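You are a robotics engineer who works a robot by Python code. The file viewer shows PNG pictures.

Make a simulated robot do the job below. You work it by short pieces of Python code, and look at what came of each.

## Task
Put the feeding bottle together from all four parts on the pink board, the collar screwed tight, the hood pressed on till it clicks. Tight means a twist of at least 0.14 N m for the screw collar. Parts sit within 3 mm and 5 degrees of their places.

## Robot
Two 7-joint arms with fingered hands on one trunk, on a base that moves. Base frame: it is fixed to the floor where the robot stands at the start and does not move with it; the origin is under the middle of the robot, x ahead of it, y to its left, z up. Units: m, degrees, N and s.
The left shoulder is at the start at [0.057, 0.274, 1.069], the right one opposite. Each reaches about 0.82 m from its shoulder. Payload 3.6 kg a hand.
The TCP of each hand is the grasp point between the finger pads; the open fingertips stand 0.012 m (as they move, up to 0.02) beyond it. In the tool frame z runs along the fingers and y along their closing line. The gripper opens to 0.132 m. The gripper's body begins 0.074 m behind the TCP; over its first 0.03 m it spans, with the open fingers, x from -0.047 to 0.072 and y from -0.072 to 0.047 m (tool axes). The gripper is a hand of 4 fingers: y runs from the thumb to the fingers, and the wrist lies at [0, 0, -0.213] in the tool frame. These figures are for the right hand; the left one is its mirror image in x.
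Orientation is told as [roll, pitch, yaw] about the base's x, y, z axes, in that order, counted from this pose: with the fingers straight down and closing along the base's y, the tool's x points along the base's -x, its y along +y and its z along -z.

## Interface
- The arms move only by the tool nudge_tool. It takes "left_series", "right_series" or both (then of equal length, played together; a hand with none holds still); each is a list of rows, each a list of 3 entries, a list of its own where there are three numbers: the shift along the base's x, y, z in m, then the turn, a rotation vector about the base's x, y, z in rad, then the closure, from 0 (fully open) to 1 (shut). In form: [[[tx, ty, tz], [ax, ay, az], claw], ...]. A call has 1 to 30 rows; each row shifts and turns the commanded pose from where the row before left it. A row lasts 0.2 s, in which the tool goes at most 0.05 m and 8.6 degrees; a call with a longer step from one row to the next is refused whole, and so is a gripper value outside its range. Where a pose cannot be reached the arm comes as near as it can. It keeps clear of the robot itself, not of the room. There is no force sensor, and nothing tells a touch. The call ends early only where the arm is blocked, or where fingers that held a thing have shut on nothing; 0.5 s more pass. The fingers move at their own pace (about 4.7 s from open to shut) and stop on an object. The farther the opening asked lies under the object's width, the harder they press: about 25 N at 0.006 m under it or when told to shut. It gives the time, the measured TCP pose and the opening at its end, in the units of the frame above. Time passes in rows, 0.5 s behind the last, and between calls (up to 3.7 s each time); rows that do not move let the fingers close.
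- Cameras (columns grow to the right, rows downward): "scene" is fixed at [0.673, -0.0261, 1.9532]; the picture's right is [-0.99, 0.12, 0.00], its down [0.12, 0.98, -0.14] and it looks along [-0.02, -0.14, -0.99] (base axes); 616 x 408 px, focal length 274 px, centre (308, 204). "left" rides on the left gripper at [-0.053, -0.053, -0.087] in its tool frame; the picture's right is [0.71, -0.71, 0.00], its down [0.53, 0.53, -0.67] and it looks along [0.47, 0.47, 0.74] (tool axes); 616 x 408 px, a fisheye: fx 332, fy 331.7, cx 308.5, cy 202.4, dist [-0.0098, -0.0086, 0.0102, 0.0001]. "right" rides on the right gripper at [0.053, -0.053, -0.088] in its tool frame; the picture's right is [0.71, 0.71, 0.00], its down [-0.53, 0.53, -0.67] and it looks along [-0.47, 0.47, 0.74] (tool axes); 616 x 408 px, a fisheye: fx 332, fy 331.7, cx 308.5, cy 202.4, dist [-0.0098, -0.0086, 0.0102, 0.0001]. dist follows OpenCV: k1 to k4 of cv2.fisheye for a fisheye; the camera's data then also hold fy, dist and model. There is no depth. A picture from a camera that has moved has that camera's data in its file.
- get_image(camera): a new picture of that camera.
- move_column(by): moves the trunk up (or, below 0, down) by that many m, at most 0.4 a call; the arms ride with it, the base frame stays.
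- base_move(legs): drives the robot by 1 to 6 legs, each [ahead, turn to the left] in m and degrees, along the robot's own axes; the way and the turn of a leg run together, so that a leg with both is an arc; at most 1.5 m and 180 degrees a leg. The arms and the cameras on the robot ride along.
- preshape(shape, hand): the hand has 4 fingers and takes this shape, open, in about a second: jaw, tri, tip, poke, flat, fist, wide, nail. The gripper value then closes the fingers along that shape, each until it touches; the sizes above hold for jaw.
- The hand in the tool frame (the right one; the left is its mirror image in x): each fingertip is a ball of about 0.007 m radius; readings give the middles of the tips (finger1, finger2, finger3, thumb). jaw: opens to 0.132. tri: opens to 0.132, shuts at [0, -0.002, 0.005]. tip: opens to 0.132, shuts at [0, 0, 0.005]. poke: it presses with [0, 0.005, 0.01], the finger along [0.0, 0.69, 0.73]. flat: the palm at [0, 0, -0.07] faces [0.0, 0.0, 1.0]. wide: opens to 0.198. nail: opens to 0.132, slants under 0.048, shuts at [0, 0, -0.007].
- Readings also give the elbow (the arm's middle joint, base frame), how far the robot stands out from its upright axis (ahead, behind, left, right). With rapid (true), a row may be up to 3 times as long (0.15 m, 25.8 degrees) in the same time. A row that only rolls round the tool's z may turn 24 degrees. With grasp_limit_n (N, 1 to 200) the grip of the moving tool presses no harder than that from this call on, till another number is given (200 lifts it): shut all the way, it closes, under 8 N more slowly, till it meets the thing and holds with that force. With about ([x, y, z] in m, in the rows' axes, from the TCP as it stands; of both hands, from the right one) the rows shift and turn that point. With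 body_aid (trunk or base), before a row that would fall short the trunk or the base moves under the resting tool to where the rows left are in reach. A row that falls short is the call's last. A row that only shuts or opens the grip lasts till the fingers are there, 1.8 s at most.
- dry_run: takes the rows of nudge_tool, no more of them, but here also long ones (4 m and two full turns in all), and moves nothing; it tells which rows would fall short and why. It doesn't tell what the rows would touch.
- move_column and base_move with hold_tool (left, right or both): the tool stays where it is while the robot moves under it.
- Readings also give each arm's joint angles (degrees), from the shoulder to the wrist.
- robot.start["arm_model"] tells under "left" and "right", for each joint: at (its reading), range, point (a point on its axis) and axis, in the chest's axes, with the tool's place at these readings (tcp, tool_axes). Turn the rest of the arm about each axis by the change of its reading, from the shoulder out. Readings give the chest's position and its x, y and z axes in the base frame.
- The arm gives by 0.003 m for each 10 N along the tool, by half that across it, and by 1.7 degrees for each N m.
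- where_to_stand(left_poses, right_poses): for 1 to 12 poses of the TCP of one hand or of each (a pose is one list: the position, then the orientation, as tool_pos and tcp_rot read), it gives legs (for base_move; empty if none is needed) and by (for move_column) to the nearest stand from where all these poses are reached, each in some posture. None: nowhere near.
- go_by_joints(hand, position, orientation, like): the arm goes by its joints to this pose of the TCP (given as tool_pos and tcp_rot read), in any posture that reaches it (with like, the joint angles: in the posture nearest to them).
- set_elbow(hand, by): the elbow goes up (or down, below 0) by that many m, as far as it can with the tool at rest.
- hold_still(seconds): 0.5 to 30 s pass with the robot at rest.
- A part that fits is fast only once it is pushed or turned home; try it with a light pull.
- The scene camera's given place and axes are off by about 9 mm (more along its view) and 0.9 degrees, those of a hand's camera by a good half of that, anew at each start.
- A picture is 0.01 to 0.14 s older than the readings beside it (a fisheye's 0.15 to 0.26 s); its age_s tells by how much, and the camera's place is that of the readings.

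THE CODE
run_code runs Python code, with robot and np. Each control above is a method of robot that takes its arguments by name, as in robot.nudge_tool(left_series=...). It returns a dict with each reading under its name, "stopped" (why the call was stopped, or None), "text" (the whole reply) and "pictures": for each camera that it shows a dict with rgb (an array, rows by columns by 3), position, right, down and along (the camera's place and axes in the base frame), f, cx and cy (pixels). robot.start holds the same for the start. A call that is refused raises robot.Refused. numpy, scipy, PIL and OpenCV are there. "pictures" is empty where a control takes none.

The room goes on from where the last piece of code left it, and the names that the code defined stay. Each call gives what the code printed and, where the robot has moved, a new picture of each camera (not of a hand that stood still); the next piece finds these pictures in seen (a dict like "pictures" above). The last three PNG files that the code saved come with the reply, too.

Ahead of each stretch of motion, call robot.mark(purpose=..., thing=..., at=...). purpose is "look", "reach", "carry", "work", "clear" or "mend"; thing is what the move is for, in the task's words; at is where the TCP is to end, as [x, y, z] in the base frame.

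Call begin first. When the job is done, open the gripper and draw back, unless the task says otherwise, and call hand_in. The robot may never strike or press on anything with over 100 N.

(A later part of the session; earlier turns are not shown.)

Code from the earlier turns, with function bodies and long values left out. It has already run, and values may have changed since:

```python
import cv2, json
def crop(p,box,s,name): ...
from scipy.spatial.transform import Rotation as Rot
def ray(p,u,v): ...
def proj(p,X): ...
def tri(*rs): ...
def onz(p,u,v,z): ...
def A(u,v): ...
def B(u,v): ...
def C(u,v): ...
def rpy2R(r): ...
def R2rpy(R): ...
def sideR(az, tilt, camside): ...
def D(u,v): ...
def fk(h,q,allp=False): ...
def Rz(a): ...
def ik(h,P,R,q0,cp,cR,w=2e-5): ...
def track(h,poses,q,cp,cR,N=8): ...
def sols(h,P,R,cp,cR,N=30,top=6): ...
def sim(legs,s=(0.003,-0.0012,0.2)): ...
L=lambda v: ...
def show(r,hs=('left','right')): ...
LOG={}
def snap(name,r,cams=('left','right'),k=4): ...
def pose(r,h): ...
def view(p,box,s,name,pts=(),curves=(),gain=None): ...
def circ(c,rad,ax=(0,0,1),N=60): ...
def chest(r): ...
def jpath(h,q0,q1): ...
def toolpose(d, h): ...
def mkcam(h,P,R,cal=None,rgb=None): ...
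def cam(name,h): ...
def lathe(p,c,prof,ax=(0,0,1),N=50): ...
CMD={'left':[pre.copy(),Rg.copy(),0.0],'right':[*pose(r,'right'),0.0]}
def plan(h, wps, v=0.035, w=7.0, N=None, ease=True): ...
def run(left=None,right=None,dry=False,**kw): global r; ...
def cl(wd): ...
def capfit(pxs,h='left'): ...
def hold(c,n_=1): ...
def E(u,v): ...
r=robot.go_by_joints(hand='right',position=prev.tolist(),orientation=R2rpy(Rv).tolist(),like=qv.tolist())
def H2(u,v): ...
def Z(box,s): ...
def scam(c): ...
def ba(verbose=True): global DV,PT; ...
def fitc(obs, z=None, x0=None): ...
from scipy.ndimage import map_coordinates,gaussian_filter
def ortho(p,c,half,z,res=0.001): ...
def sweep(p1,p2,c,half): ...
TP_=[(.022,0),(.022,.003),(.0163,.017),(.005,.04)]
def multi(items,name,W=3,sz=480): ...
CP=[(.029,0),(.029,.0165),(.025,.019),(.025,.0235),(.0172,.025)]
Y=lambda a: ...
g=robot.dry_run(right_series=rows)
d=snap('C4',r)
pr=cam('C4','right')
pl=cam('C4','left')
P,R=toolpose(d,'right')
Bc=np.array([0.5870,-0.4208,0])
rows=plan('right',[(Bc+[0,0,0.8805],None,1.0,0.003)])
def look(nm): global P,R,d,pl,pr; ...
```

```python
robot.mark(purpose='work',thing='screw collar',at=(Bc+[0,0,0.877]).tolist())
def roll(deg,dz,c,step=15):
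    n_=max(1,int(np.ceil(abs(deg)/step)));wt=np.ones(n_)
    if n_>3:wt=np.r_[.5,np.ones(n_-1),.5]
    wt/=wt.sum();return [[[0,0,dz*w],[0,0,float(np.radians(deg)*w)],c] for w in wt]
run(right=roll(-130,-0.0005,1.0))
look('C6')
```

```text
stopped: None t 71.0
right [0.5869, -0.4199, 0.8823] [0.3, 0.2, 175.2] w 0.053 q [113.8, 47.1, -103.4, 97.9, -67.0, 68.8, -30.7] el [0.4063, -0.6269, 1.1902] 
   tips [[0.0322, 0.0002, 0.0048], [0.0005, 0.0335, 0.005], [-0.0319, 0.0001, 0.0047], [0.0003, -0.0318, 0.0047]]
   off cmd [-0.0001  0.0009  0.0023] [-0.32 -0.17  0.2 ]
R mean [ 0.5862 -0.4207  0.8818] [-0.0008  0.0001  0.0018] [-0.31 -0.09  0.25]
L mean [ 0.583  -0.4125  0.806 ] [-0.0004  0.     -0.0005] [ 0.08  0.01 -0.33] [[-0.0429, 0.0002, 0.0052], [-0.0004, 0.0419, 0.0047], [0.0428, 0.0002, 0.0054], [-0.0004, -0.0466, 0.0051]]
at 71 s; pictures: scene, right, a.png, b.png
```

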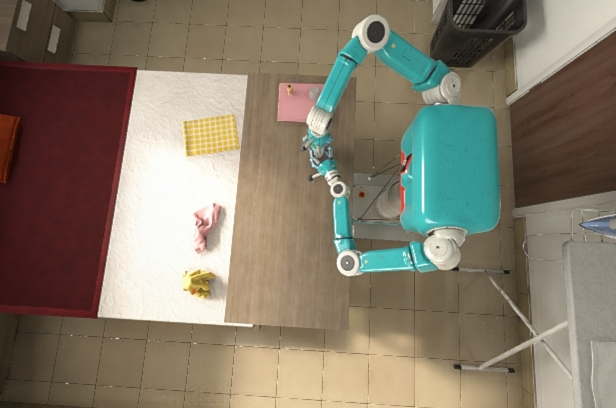

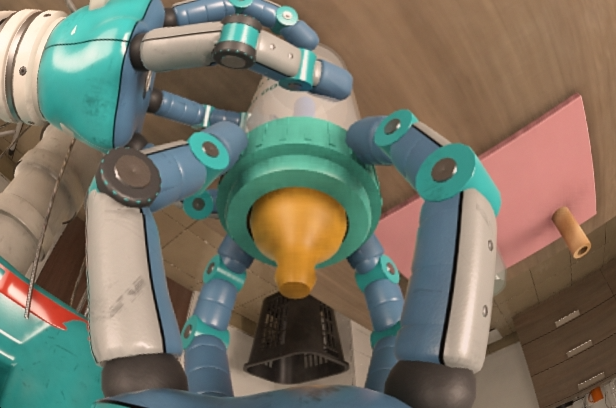

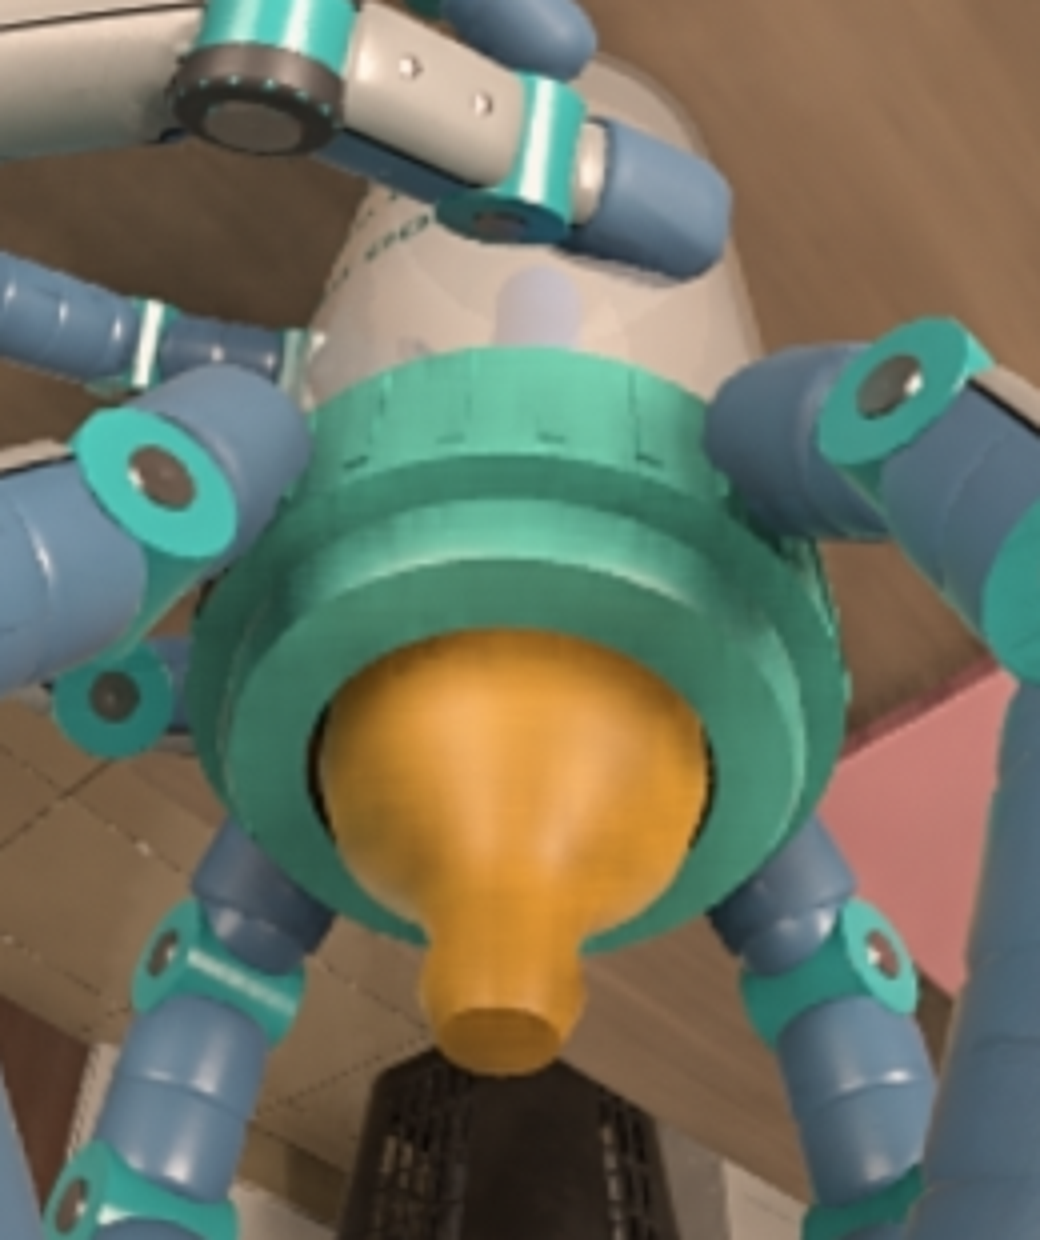

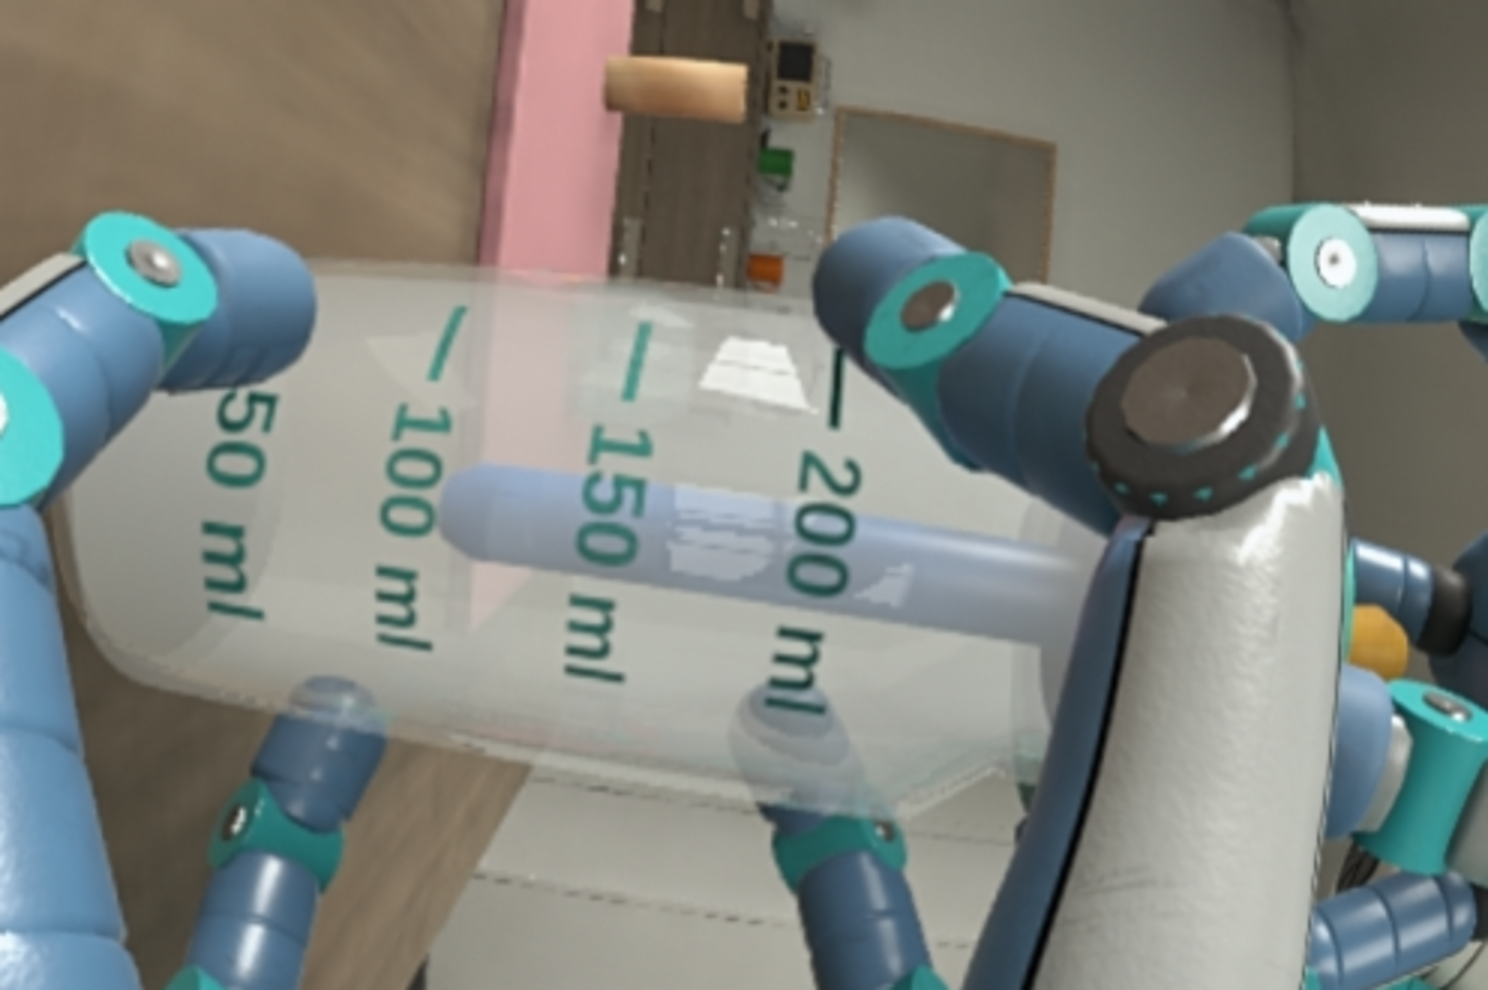

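```python
run(right=roll(-188,-0.0012,1.0,18))
look('C7')
```

```text
stopped: None t 73.9
right [0.5874, -0.4223, 0.879] [-0.4, -0.1, -13.1] w 0.0531 q [133.3, 36.6, -132.8, 97.1, -40.9, 50.1, 141.9] el [0.39, -0.549, 1.2649] 
   tips [[0.0322, 0.0002, 0.0048], [0.0005, 0.0335, 0.005], [-0.0319, 0.0001, 0.0047], [0.0003, -0.0318, 0.0047]]
   off cmd [ 0.0004 -0.0015  0.0002] [-0.41 -0.01 -0.1 ]
R mean [ 0.5868 -0.4219  0.88  ] [-0.0002 -0.0011  0.0012] [-0.37 -0.1  -0.14]
L mean [ 0.5829 -0.4123  0.806 ] [-0.0005  0.0002 -0.0005] [ 0.1  -0.03 -0.34] [[-0.0429, 0.0002, 0.0052], [-0.0004, 0.0419, 0.0047], [0.0437, -0.0007, 0.005], [-0.0004, -0.0466, 0.0051]]
at 74 s; pictures: scene, right, a.png, b.png
```

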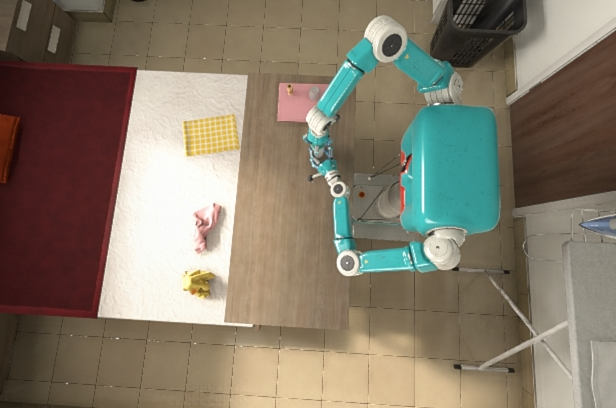

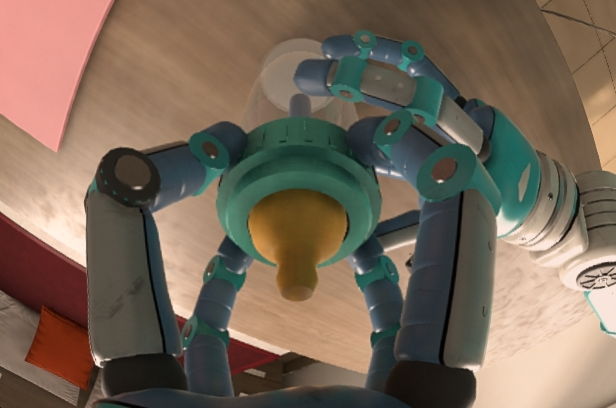

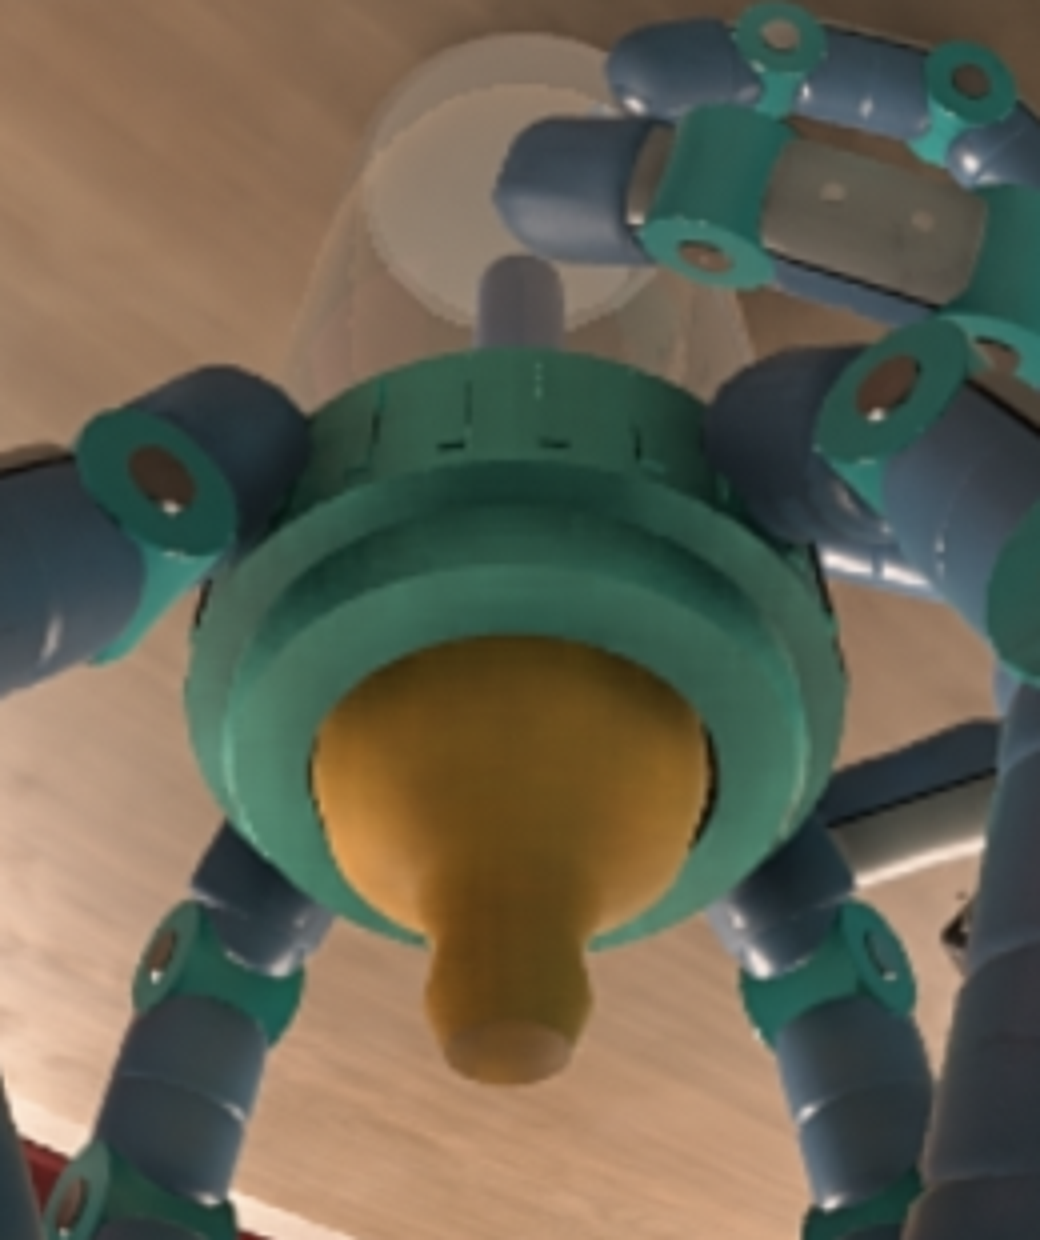

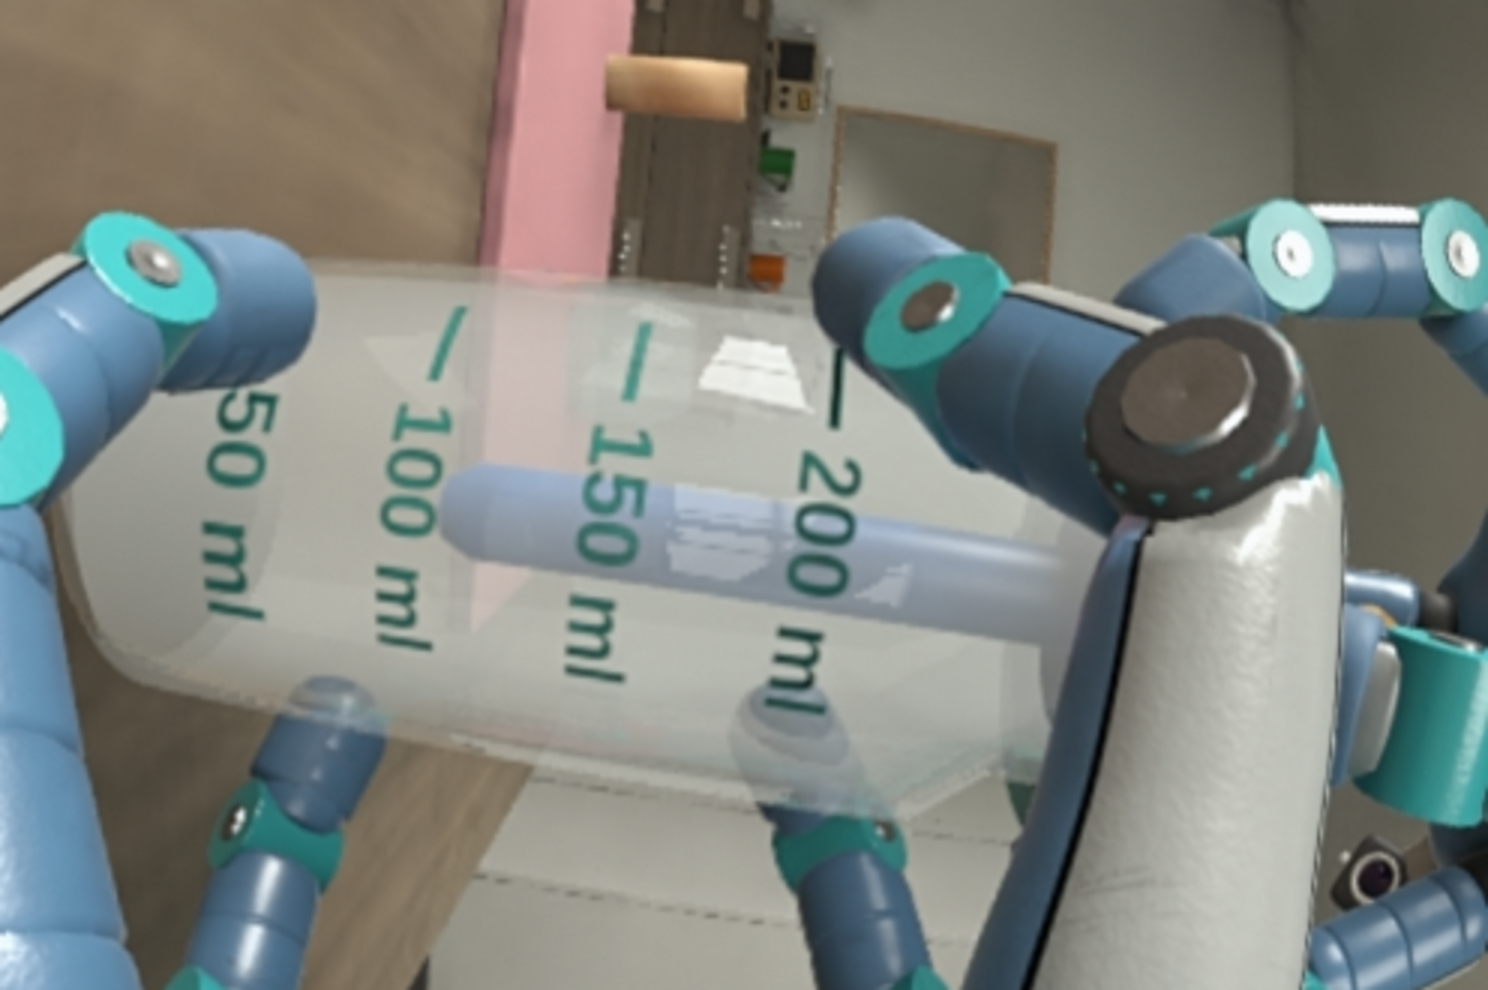

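```python
c=cl(0.070)
rows=[[[0,0,0.0015],[0,0,0],c]]+hold(c)+roll(315,0,c,22)+hold(c)+hold(1.0)
run(right=rows,grasp_limit_n=12)
look('C8')
```

```text
stopped: None t 79.4
right [0.5861, -0.4203, 0.879] [-0.2, 0.0, -58.1] w 0.0533 q [103.5, 48.2, -89.6, 97.9, -75.2, 78.0, -154.3] el [0.4091, -0.6442, 1.1488] 
   tips [[0.0324, -0.0003, 0.0052], [0.0005, 0.0335, 0.005], [-0.0326, -0.0001, 0.0051], [0.0003, -0.0318, 0.0047]]
   off cmd [-0.0009  0.0005 -0.0013] [-0.11  0.17 -0.1 ]
R mean [ 0.5858 -0.4207  0.8796] [-0.0012  0.0001 -0.0007] [-0.1   0.08 -0.02]
L mean [ 0.5833 -0.4129  0.8066] [-0.0001 -0.0003  0.0001] [-0.23  0.07 -0.25] [[-0.0429, 0.0002, 0.0052], [-0.0004, 0.0419, 0.0047], [0.0431, 0.0007, 0.0052], [-0.0004, -0.0466, 0.0051]]
at 79 s; pictures: scene, right, a.png, b.png
```

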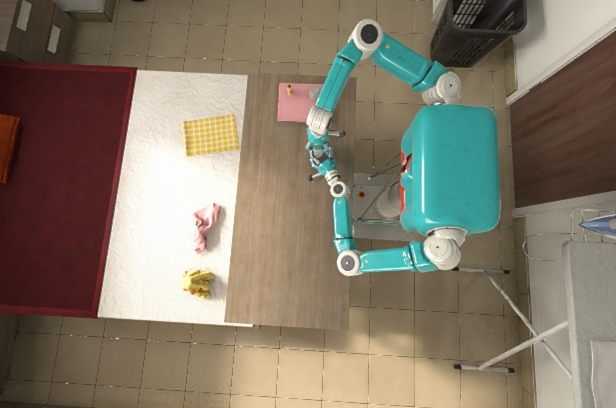

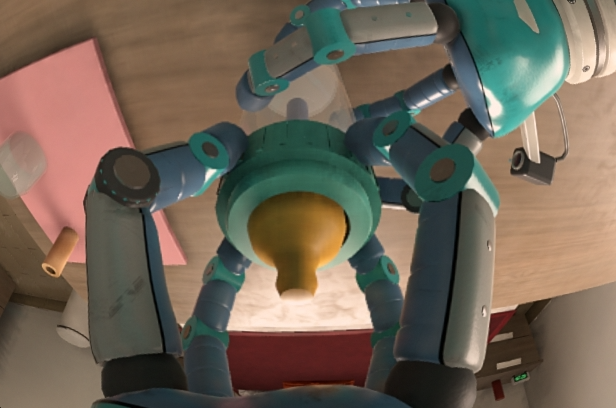

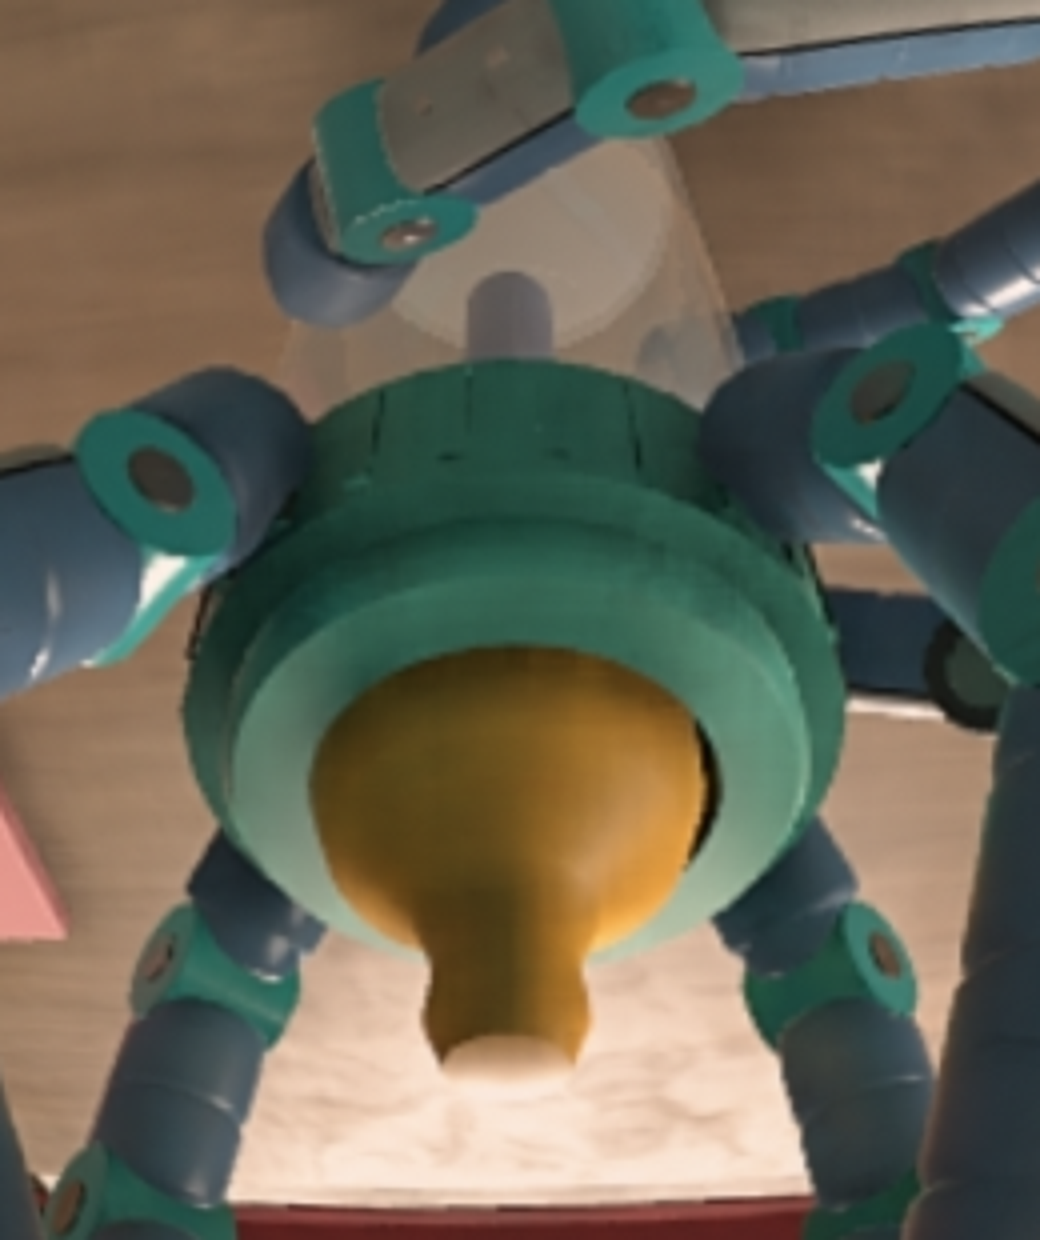

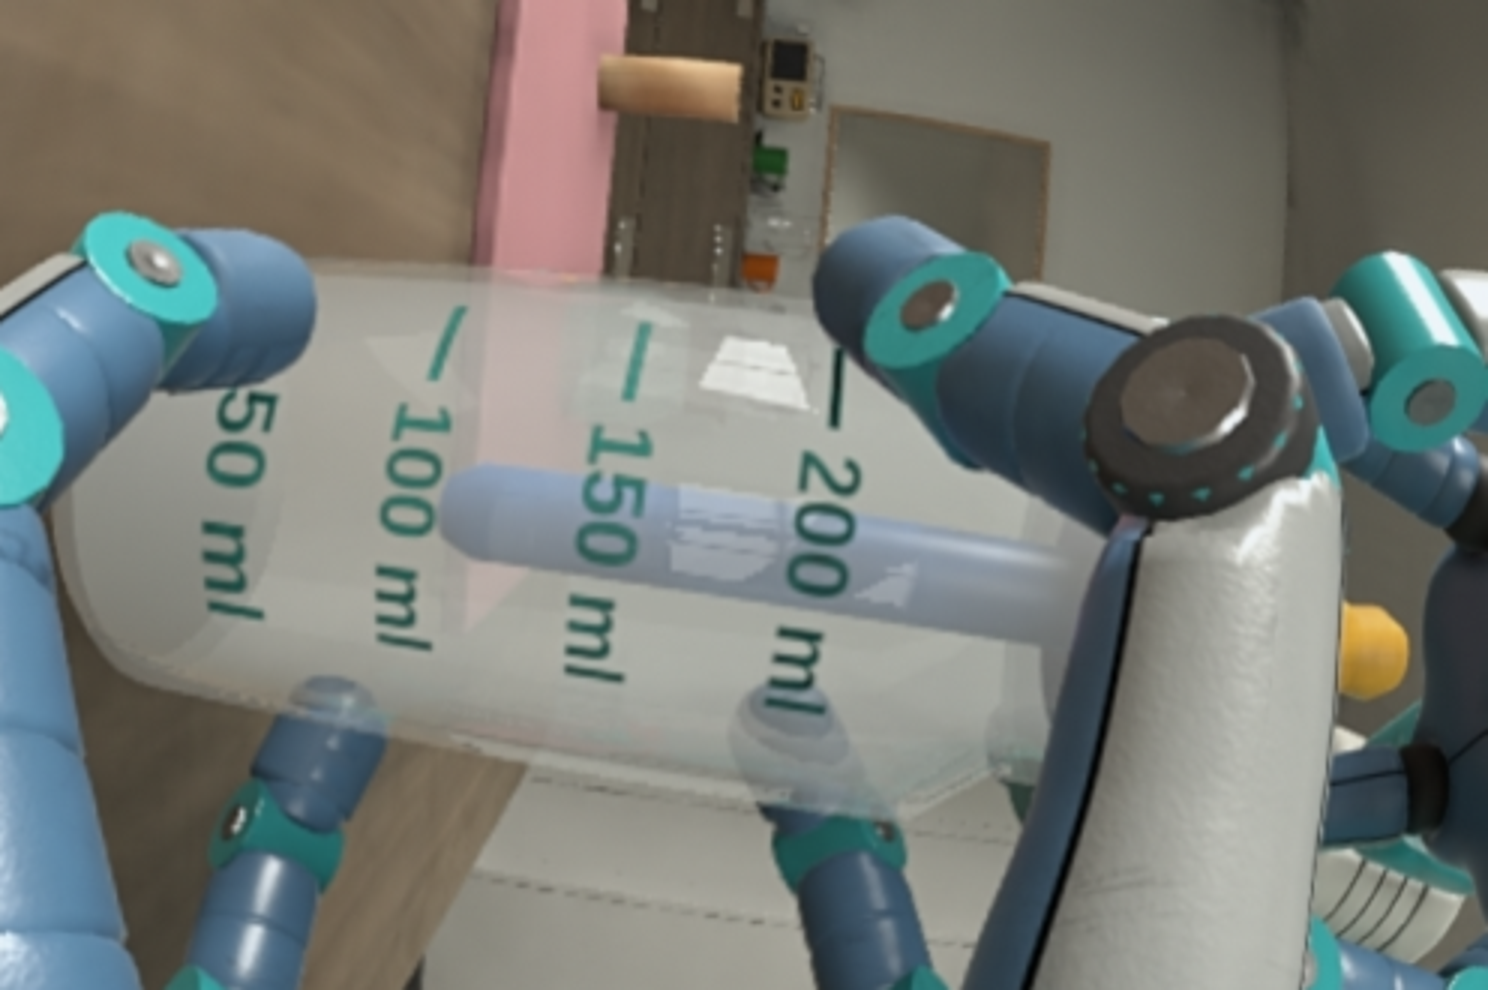

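```python
def shift(a,b,box):
    g=lambda p:(lambda x:(gaussian_filter(x,.8)-gaussian_filter(x,4)).astype('float32'))(np.asarray(p['rgb'],float).mean(2))
    A_,B2=g(a),g(b);x0,y0,x1,y1=box;m=8
    c=cv2.matchTemplate(B2[y0-m:y1+m,x0-m:x1+m],A_[y0:y1,x0:x1],cv2.TM_CCOEFF_NORMED);j,i=np.unravel_index(c.argmax(),c.shape)
    sub=lambda l,c0,r_:0.5*(l-r_)/(l-2*c0+r_)
    dx=i-m+(sub(*c[j,i-1:i+2]) if 0<i<2*m else 0);dy=j-m+(sub(*c[j-1:j+2,i]) if 0<j<2*m else 0)
    return np.array([dx,dy,c.max()]).round(2)
def status(nm,ref='C8'):
    a,b=LOG[ref],LOG[nm]
    t=shift(a['left'],b['left'],(240,100,345,225));bg=shift(a['left'],b['left'],(362,9,470,62));rb=shift(a['right'],b['right'],(258,126,338,148))
    lag=np.degrees(Rot.from_matrix(toolpose(b,'right')[1]@CMD['right'][1].T).as_rotvec())[2]
    print('>>',nm,'bottle text',t,'background',bg,'ribs',rb,'yaw lag',round(lag,2));return t,bg,rb,lag
status('C7');status('C6','C5');status('C7','C5')
tot=0
for k,deg in enumerate([120,50,50,45,45]):
    run(right=roll(-deg,-deg/360*0.0035-(0.001 if k==0 else 0),1.0,15),grasp_limit_n=7);tot+=deg
    look('D%d'%k);t,bg,rb,lag=status('D%d'%k);print('total',tot)
    if abs(t[1])>1.0 or abs(bg[1])>1.2 or abs(rb[0])>1.5 or lag>0.6 or r['stopped']:break
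```

```text
>> C7 bottle text [0.15 0.09 0.99] background [2.21 0.09 0.96] ribs [ 0.14 -3.09  0.79] yaw lag 44.86
>> C6 bottle text [ 0.08 -0.04  1.  ] background [ 0.74 -0.08  0.97] ribs [-0.53 -1.44  0.38] yaw lag -126.75
>> C7 bottle text [ 0.17 -0.    1.  ] background [ 1.02 -0.23  0.97] ribs [-0.13  0.53  0.62] yaw lag 44.86
stopped: None t 81.7
right [0.5871, -0.422, 0.8777] [0.4, 0.3, -178.2] w 0.0532 q [111.3, 47.4, -100.5, 98.1, -69.5, 70.6, -36.1] el [0.4057, -0.6308, 1.1778] 
   tips [[0.0325, 0.0005, 0.0058], [0.0005, 0.0335, 0.005], [-0.0326, -0.0001, 0.0051], [-0.0001, -0.0329, 0.0049]]
   off cmd [ 0.0001 -0.0012 -0.0004] [-0.39 -0.31 -0.2 ]
R mean [ 0.5864 -0.4216  0.8781] [-0.0006 -0.0008 -0.    ] [-0.43 -0.33 -0.23]
L mean [ 0.583  -0.4129  0.8059] [-0.0004 -0.0003 -0.0006] [ 0.09  0.09 -0.39] [[-0.0429, 0.0002, 0.0052], [-0.0004, 0.0419, 0.0047], [0.0439, -0.0002, 0.0042], [-0.0004, -0.0466, 0.0051]]
>> D0 bottle text [ 0.27 -0.1   0.99] background [ 2.   -0.35  0.96] ribs [-0.52 -1.22  0.61] yaw lag -0.23
total 120
stopped: None t 83.3
right [0.5871, -0.4225, 0.8772] [0.3, 0.3, 132.0] w 0.0536 q [115.0, 46.4, -106.1, 97.6, -65.6, 67.0, 11.5] el [0.4055, -0.6243, 1.1936] 
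   tips [[0.0315, -0.0007, 0.0047], [0.0005, 0.0335, 0.005], [-0.0326, -0.0001, 0.0051], [-0.0001, -0.0329, 0.0049]]
   off cmd [ 0.0001 -0.0017 -0.0004] [-0.42  0.02 -0.  ]
R mean [ 0.587  -0.422   0.8774] [-0.     -0.0012 -0.0002] [-0.39  0.11  0.06]
L mean [ 0.5833 -0.4127  0.8061] [-0.0001 -0.0002 -0.0004] [ 0.21 -0.04 -0.33] [[-0.0429, 0.0002, 0.0052], [-0.0004, 0.0419, 0.0047], [0.0439, -0.0002, 0.0042], [0.0008, -0.0455, 0.0045]]
>> D1 bottle text [ 0.37 -0.03  0.98] background [ 2.22 -0.07  0.97] ribs [-1.27 -0.33  0.53] yaw lag 0.06
total 170
stopped: None t 84.8
right [0.588, -0.4227, 0.8768] [0.0, 0.5, 81.7] w 0.0536 q [120.5, 44.6, -113.7, 97.6, -60.2, 62.0, 59.2] el [0.4019, -0.6024, 1.216] 
   tips [[0.0315, -0.0007, 0.0047], [0.0005, 0.0335, 0.005], [-0.0326, -0.0001, 0.0051], [-0.0001, -0.0329, 0.0049]]
   off cmd [ 0.001  -0.0019 -0.0004] [-0.49  0.07 -0.3 ]
R mean [ 0.5872 -0.4224  0.8773] [ 0.0002 -0.0016  0.0002] [-0.47  0.05 -0.26]
L mean [ 0.5836 -0.412   0.8067] [0.0002 0.0005 0.0002] [ 0.12 -0.18 -0.24] [[-0.0429, 0.0002, 0.0052], [-0.0004, 0.0419, 0.0047], [0.0439, -0.0002, 0.0042], [0.0005, -0.0466, 0.0052]]
>> D2 bottle text [0.18 0.1  0.99] background [1.69 0.11 0.96] ribs [-1.3   0.24  0.53] yaw lag -0.26
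total 220
stopped: None t 85.9
right [0.5876, -0.4229, 0.8764] [0.0, 0.2, 37.1] w 0.0534 q [125.5, 42.1, -121.4, 97.4, -53.3, 56.8, 99.6] el [0.3969, -0.5856, 1.2349] 
   tips [[0.0315, -0.0007, 0.0047], [0.0005, 0.0335, 0.005], [-0.0326, -0.0001, 0.0051], [-0.0002, -0.0313, 0.0052]]
   off cmd [ 0.0006 -0.0021 -0.0003] [-0.12  0.16  0.1 ]
R mean [ 0.5868 -0.4228  0.8762] [-0.0002 -0.002  -0.0006] [-0.02  0.18  0.06]
L mean [ 0.5833 -0.4121  0.8064] [-0.0001  0.0005 -0.0001] [-0.03 -0.08 -0.24] [[-0.0429, 0.0002, 0.0052], [-0.0004, 0.0419, 0.0047], [0.0439, -0.0002, 0.0042], [0.0005, -0.0466, 0.0052]]
>> D3 bottle text [-0.05  0.33  0.98] background [ 1.   -0.13  0.98] ribs [-1.22  0.18  0.84] yaw lag 0.06
total 265
stopped: None t 87.0
right [0.5862, -0.4215, 0.8761] [-0.2, 0.2, -8.0] w 0.0534 q [130.7, 38.3, -129.4, 97.1, -44.9, 51.9, 139.3] el [0.3946, -0.5615, 1.2575] 
   tips [[0.0315, -0.0007, 0.0047], [0.0005, 0.0335, 0.005], [-0.0326, -0.0001, 0.0051], [-0.0002, -0.0313, 0.0052]]
   off cmd [-0.0008 -0.0007 -0.0002] [-0.17  0.23  0.  ]
R mean [ 0.5858 -0.4221  0.8768] [-0.0012 -0.0013  0.0006] [-0.18  0.16  0.03]
L mean [ 0.5832 -0.4119  0.8067] [-0.0002  0.0006  0.0002] [-0.15 -0.02 -0.25] [[-0.0429, 0.0002, 0.0052], [-0.0004, 0.0419, 0.0047], [0.0439, -0.0002, 0.0042], [0.0005, -0.0466, 0.0052]]
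>> D4 bottle text [-0.15  0.24  0.98] background [0.52 0.21 0.95] ribs [-0.75  0.13  0.8 ] yaw lag 0.03
total 310
at 87 s; pictures: scene, right, a.png, b.png
```

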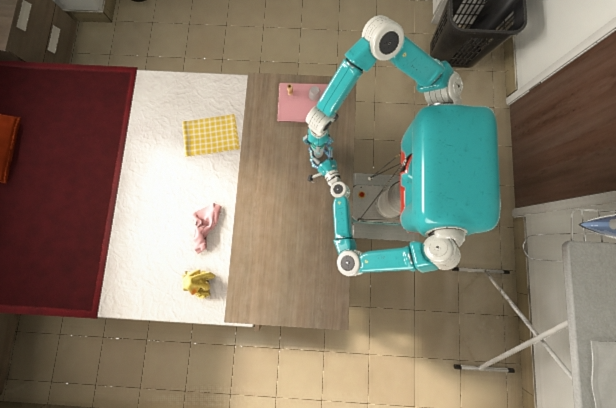

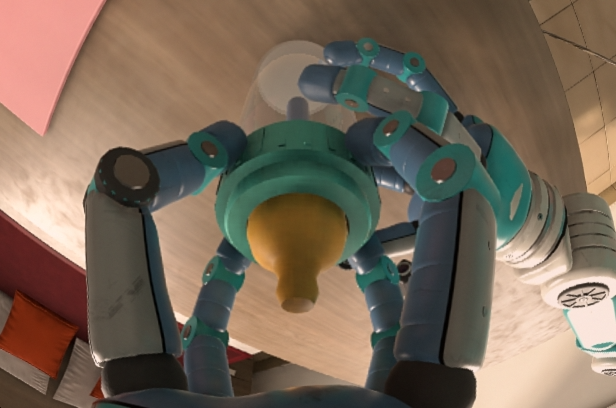

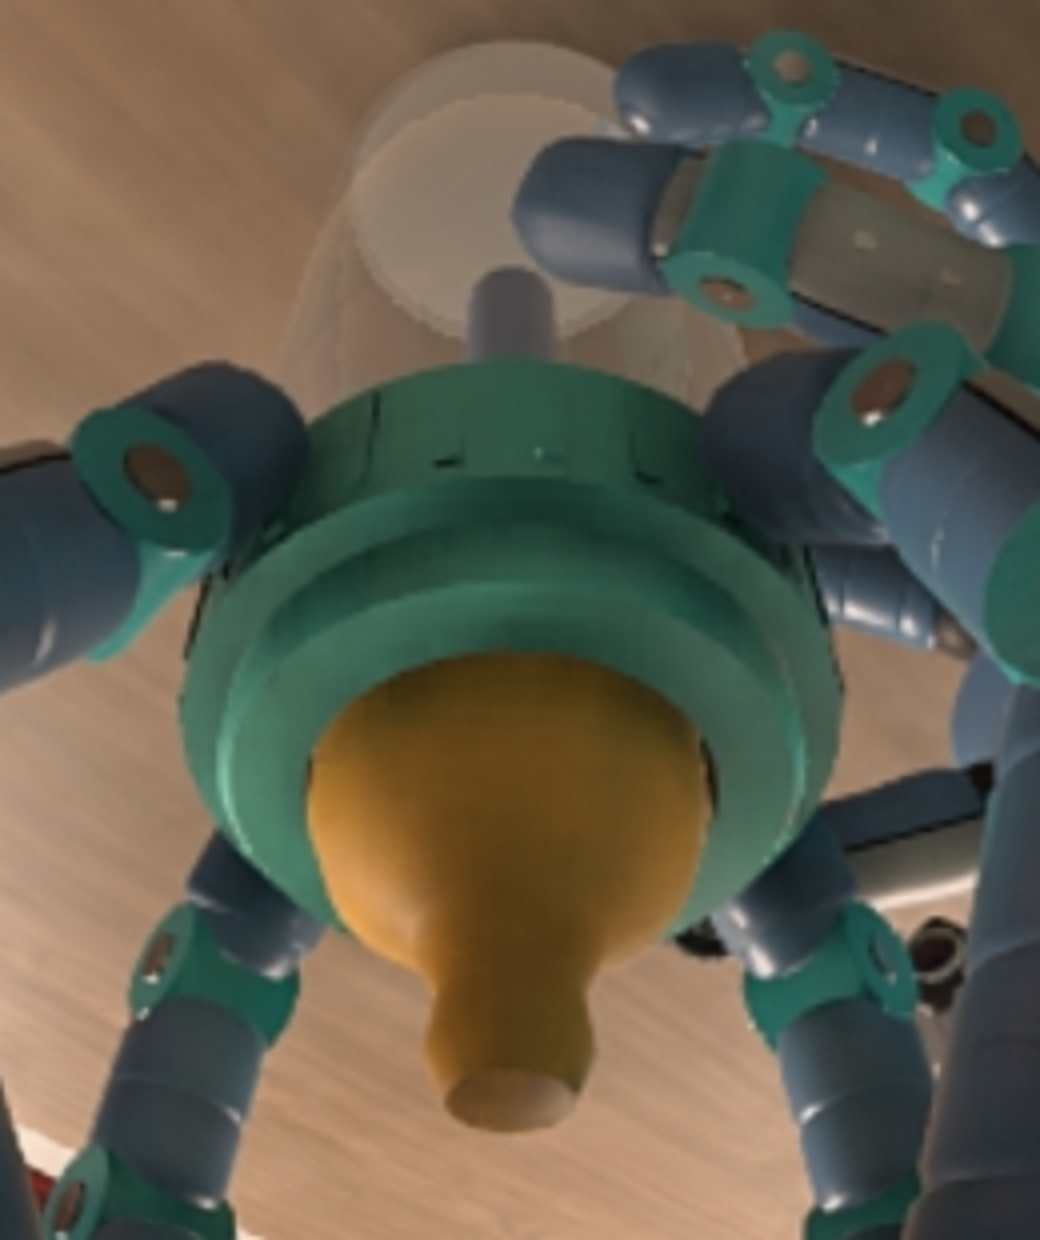

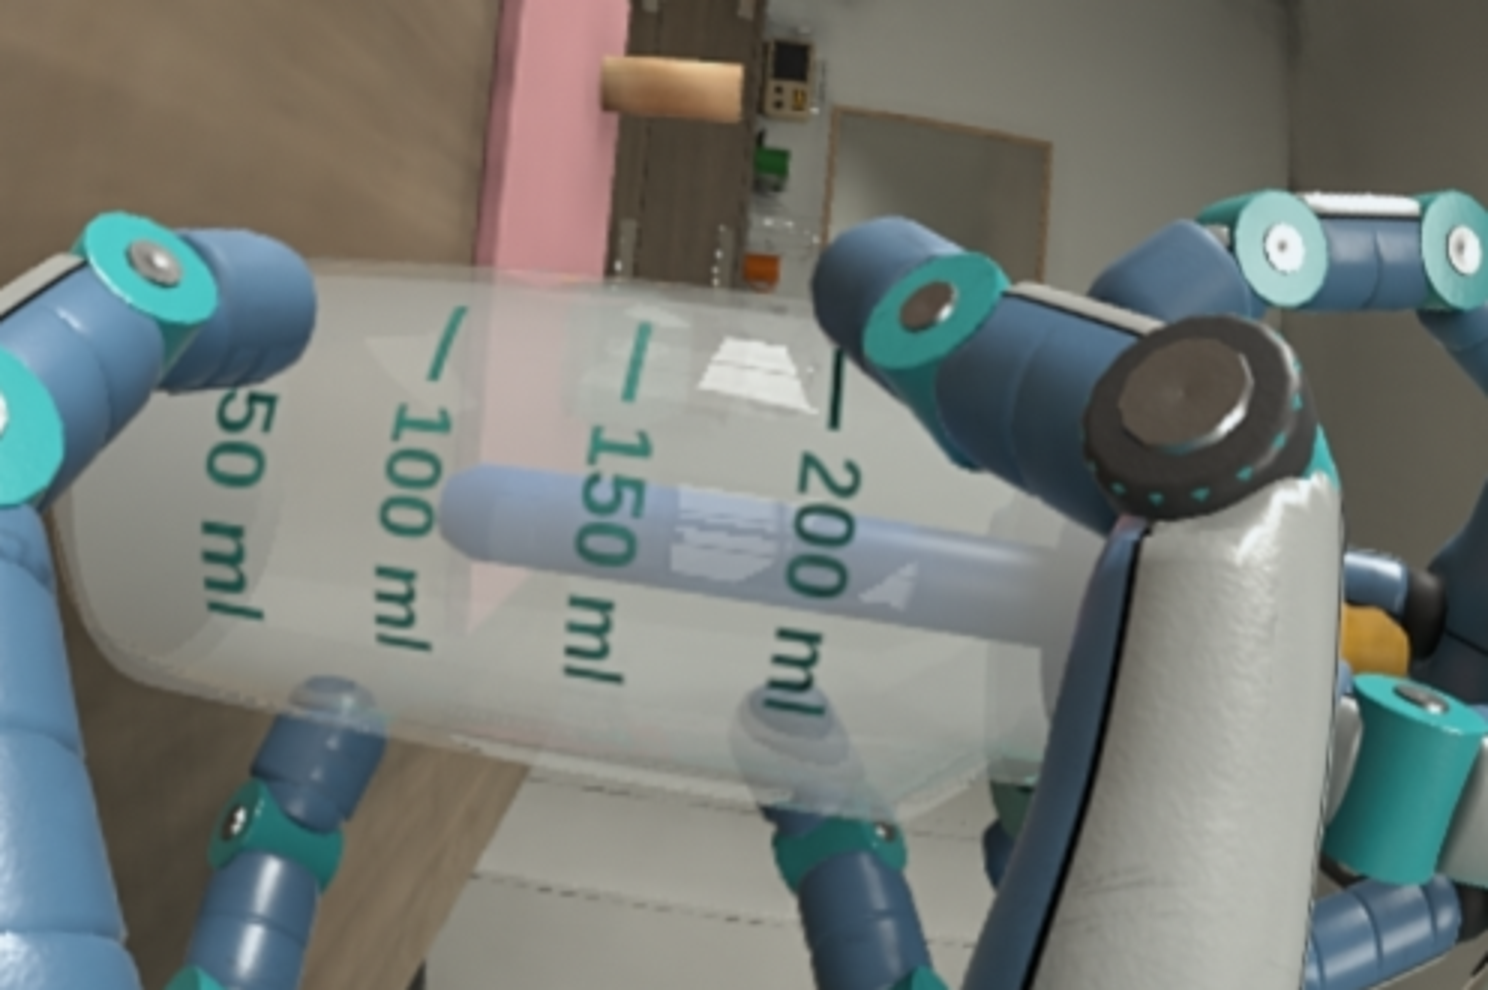

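```python
c=cl(0.070)
rows=[[[0,0,0.0012],[0,0,0],c]]+hold(c)+roll(195,0,c,22)+hold(c)+hold(1.0)
run(right=rows,grasp_limit_n=8)
look('E');status('E')
tot=0
for k,deg in enumerate([55,40,40,40,35]):
    run(right=roll(-deg,-deg/360*0.0035-(0.0007 if k==0 else 0),1.0,13),grasp_limit_n=8);tot+=deg
    look('E%d'%k);t,bg,rb,lag=status('E%d'%k,'E');print('total',tot)
    if abs(t[1])>1.0 or abs(bg[1])>1.0 or abs(rb[0])>2 or lag>0.5 or r['stopped']:break
```

```text
stopped: None t 91.3
right [0.5864, -0.4212, 0.8761] [0.0, -0.2, -172.8] w 0.0524 q [110.1, 47.5, -99.4, 97.8, -69.8, 71.1, -41.5] el [0.4071, -0.6328, 1.1745] 
   tips [[0.0333, -0.0007, 0.0046], [-0.0003, 0.0335, 0.0057], [-0.0326, -0.0001, 0.0051], [0.0002, -0.0334, 0.0052]]
   off cmd [-0.0006 -0.0004 -0.0014] [-0.02  0.2   0.2 ]
R mean [ 0.5859 -0.4212  0.8766] [-0.0011 -0.0004 -0.0009] [-0.06  0.18  0.1 ]
L mean [ 0.5824 -0.4131  0.8065] [-0.001  -0.0005 -0.    ] [-0.06  0.01 -0.28] [[-0.0429, 0.0002, 0.0052], [-0.0004, 0.0419, 0.0047], [0.0439, -0.0002, 0.0042], [0.0005, -0.0466, 0.0052]]
>> E bottle text [0.11 0.07 1.  ] background [0.22 0.11 0.97] ribs [ 0.15 -1.16  0.64] yaw lag 0.1
stopped: None t 93.0
right [0.5864, -0.4209, 0.8758] [-0.1, 0.2, 132.2] w 0.0524 q [115.0, 46.6, -106.2, 98.0, -65.9, 66.4, 11.6] el [0.4049, -0.621, 1.1949] 
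   tips [[0.0333, -0.0007, 0.0046], [-0.0003, 0.0335, 0.0057], [-0.0326, -0.0001, 0.0051], [0.0002, -0.0334, 0.0052]]
   off cmd [-0.0006 -0.0001 -0.0005] [-0.08 -0.21  0.2 ]
R mean [ 0.5863 -0.4212  0.8754] [-0.0007 -0.0004 -0.0009] [-0.04 -0.15  0.26]
L mean [ 0.5824 -0.4133  0.8062] [-0.001  -0.0008 -0.0003] [-0.01  0.02  0.04] [[-0.0429, 0.0002, 0.0052], [-0.0004, 0.0419, 0.0047], [0.0439, -0.0002, 0.0042], [0.0005, -0.0466, 0.0052]]
>> E0 bottle text [-0.05  0.1   1.  ] background [0.71 0.95 0.97] ribs [-0.19  1.26  0.76] yaw lag 0.26
total 55
stopped: None t 94.5
right [0.5864, -0.4212, 0.8756] [-0.1, 0.2, 92.2] w 0.0527 q [118.9, 45.1, -112.0, 97.9, -61.8, 62.6, 49.7] el [0.4006, -0.6109, 1.2103] 
   tips [[0.0333, -0.0007, 0.0046], [-0.0003, 0.0335, 0.0057], [-0.0326, -0.0001, 0.0051], [0.0002, -0.0334, 0.0052]]
   off cmd [-0.0006 -0.0004 -0.0003] [-0.2  -0.11  0.2 ]
R mean [ 0.5861 -0.4216  0.8762] [-0.0009 -0.0008  0.0004] [-0.13 -0.11  0.12]
L mean [ 0.5821 -0.4131  0.8064] [-0.0013 -0.0006 -0.0001] [ 0.05  0.08 -0.4 ] [[-0.0429, 0.0002, 0.0052], [-0.0004, 0.0419, 0.0047], [0.0439, -0.0002, 0.0042], [0.0005, -0.0466, 0.0052]]
>> E1 bottle text [ 0.1  -0.12  0.99] background [ 1.16 -0.39  0.96] ribs [-4.06  2.02  0.63] yaw lag 0.12
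total 95
at 94 s; pictures: scene, right, a.png, b.png
```

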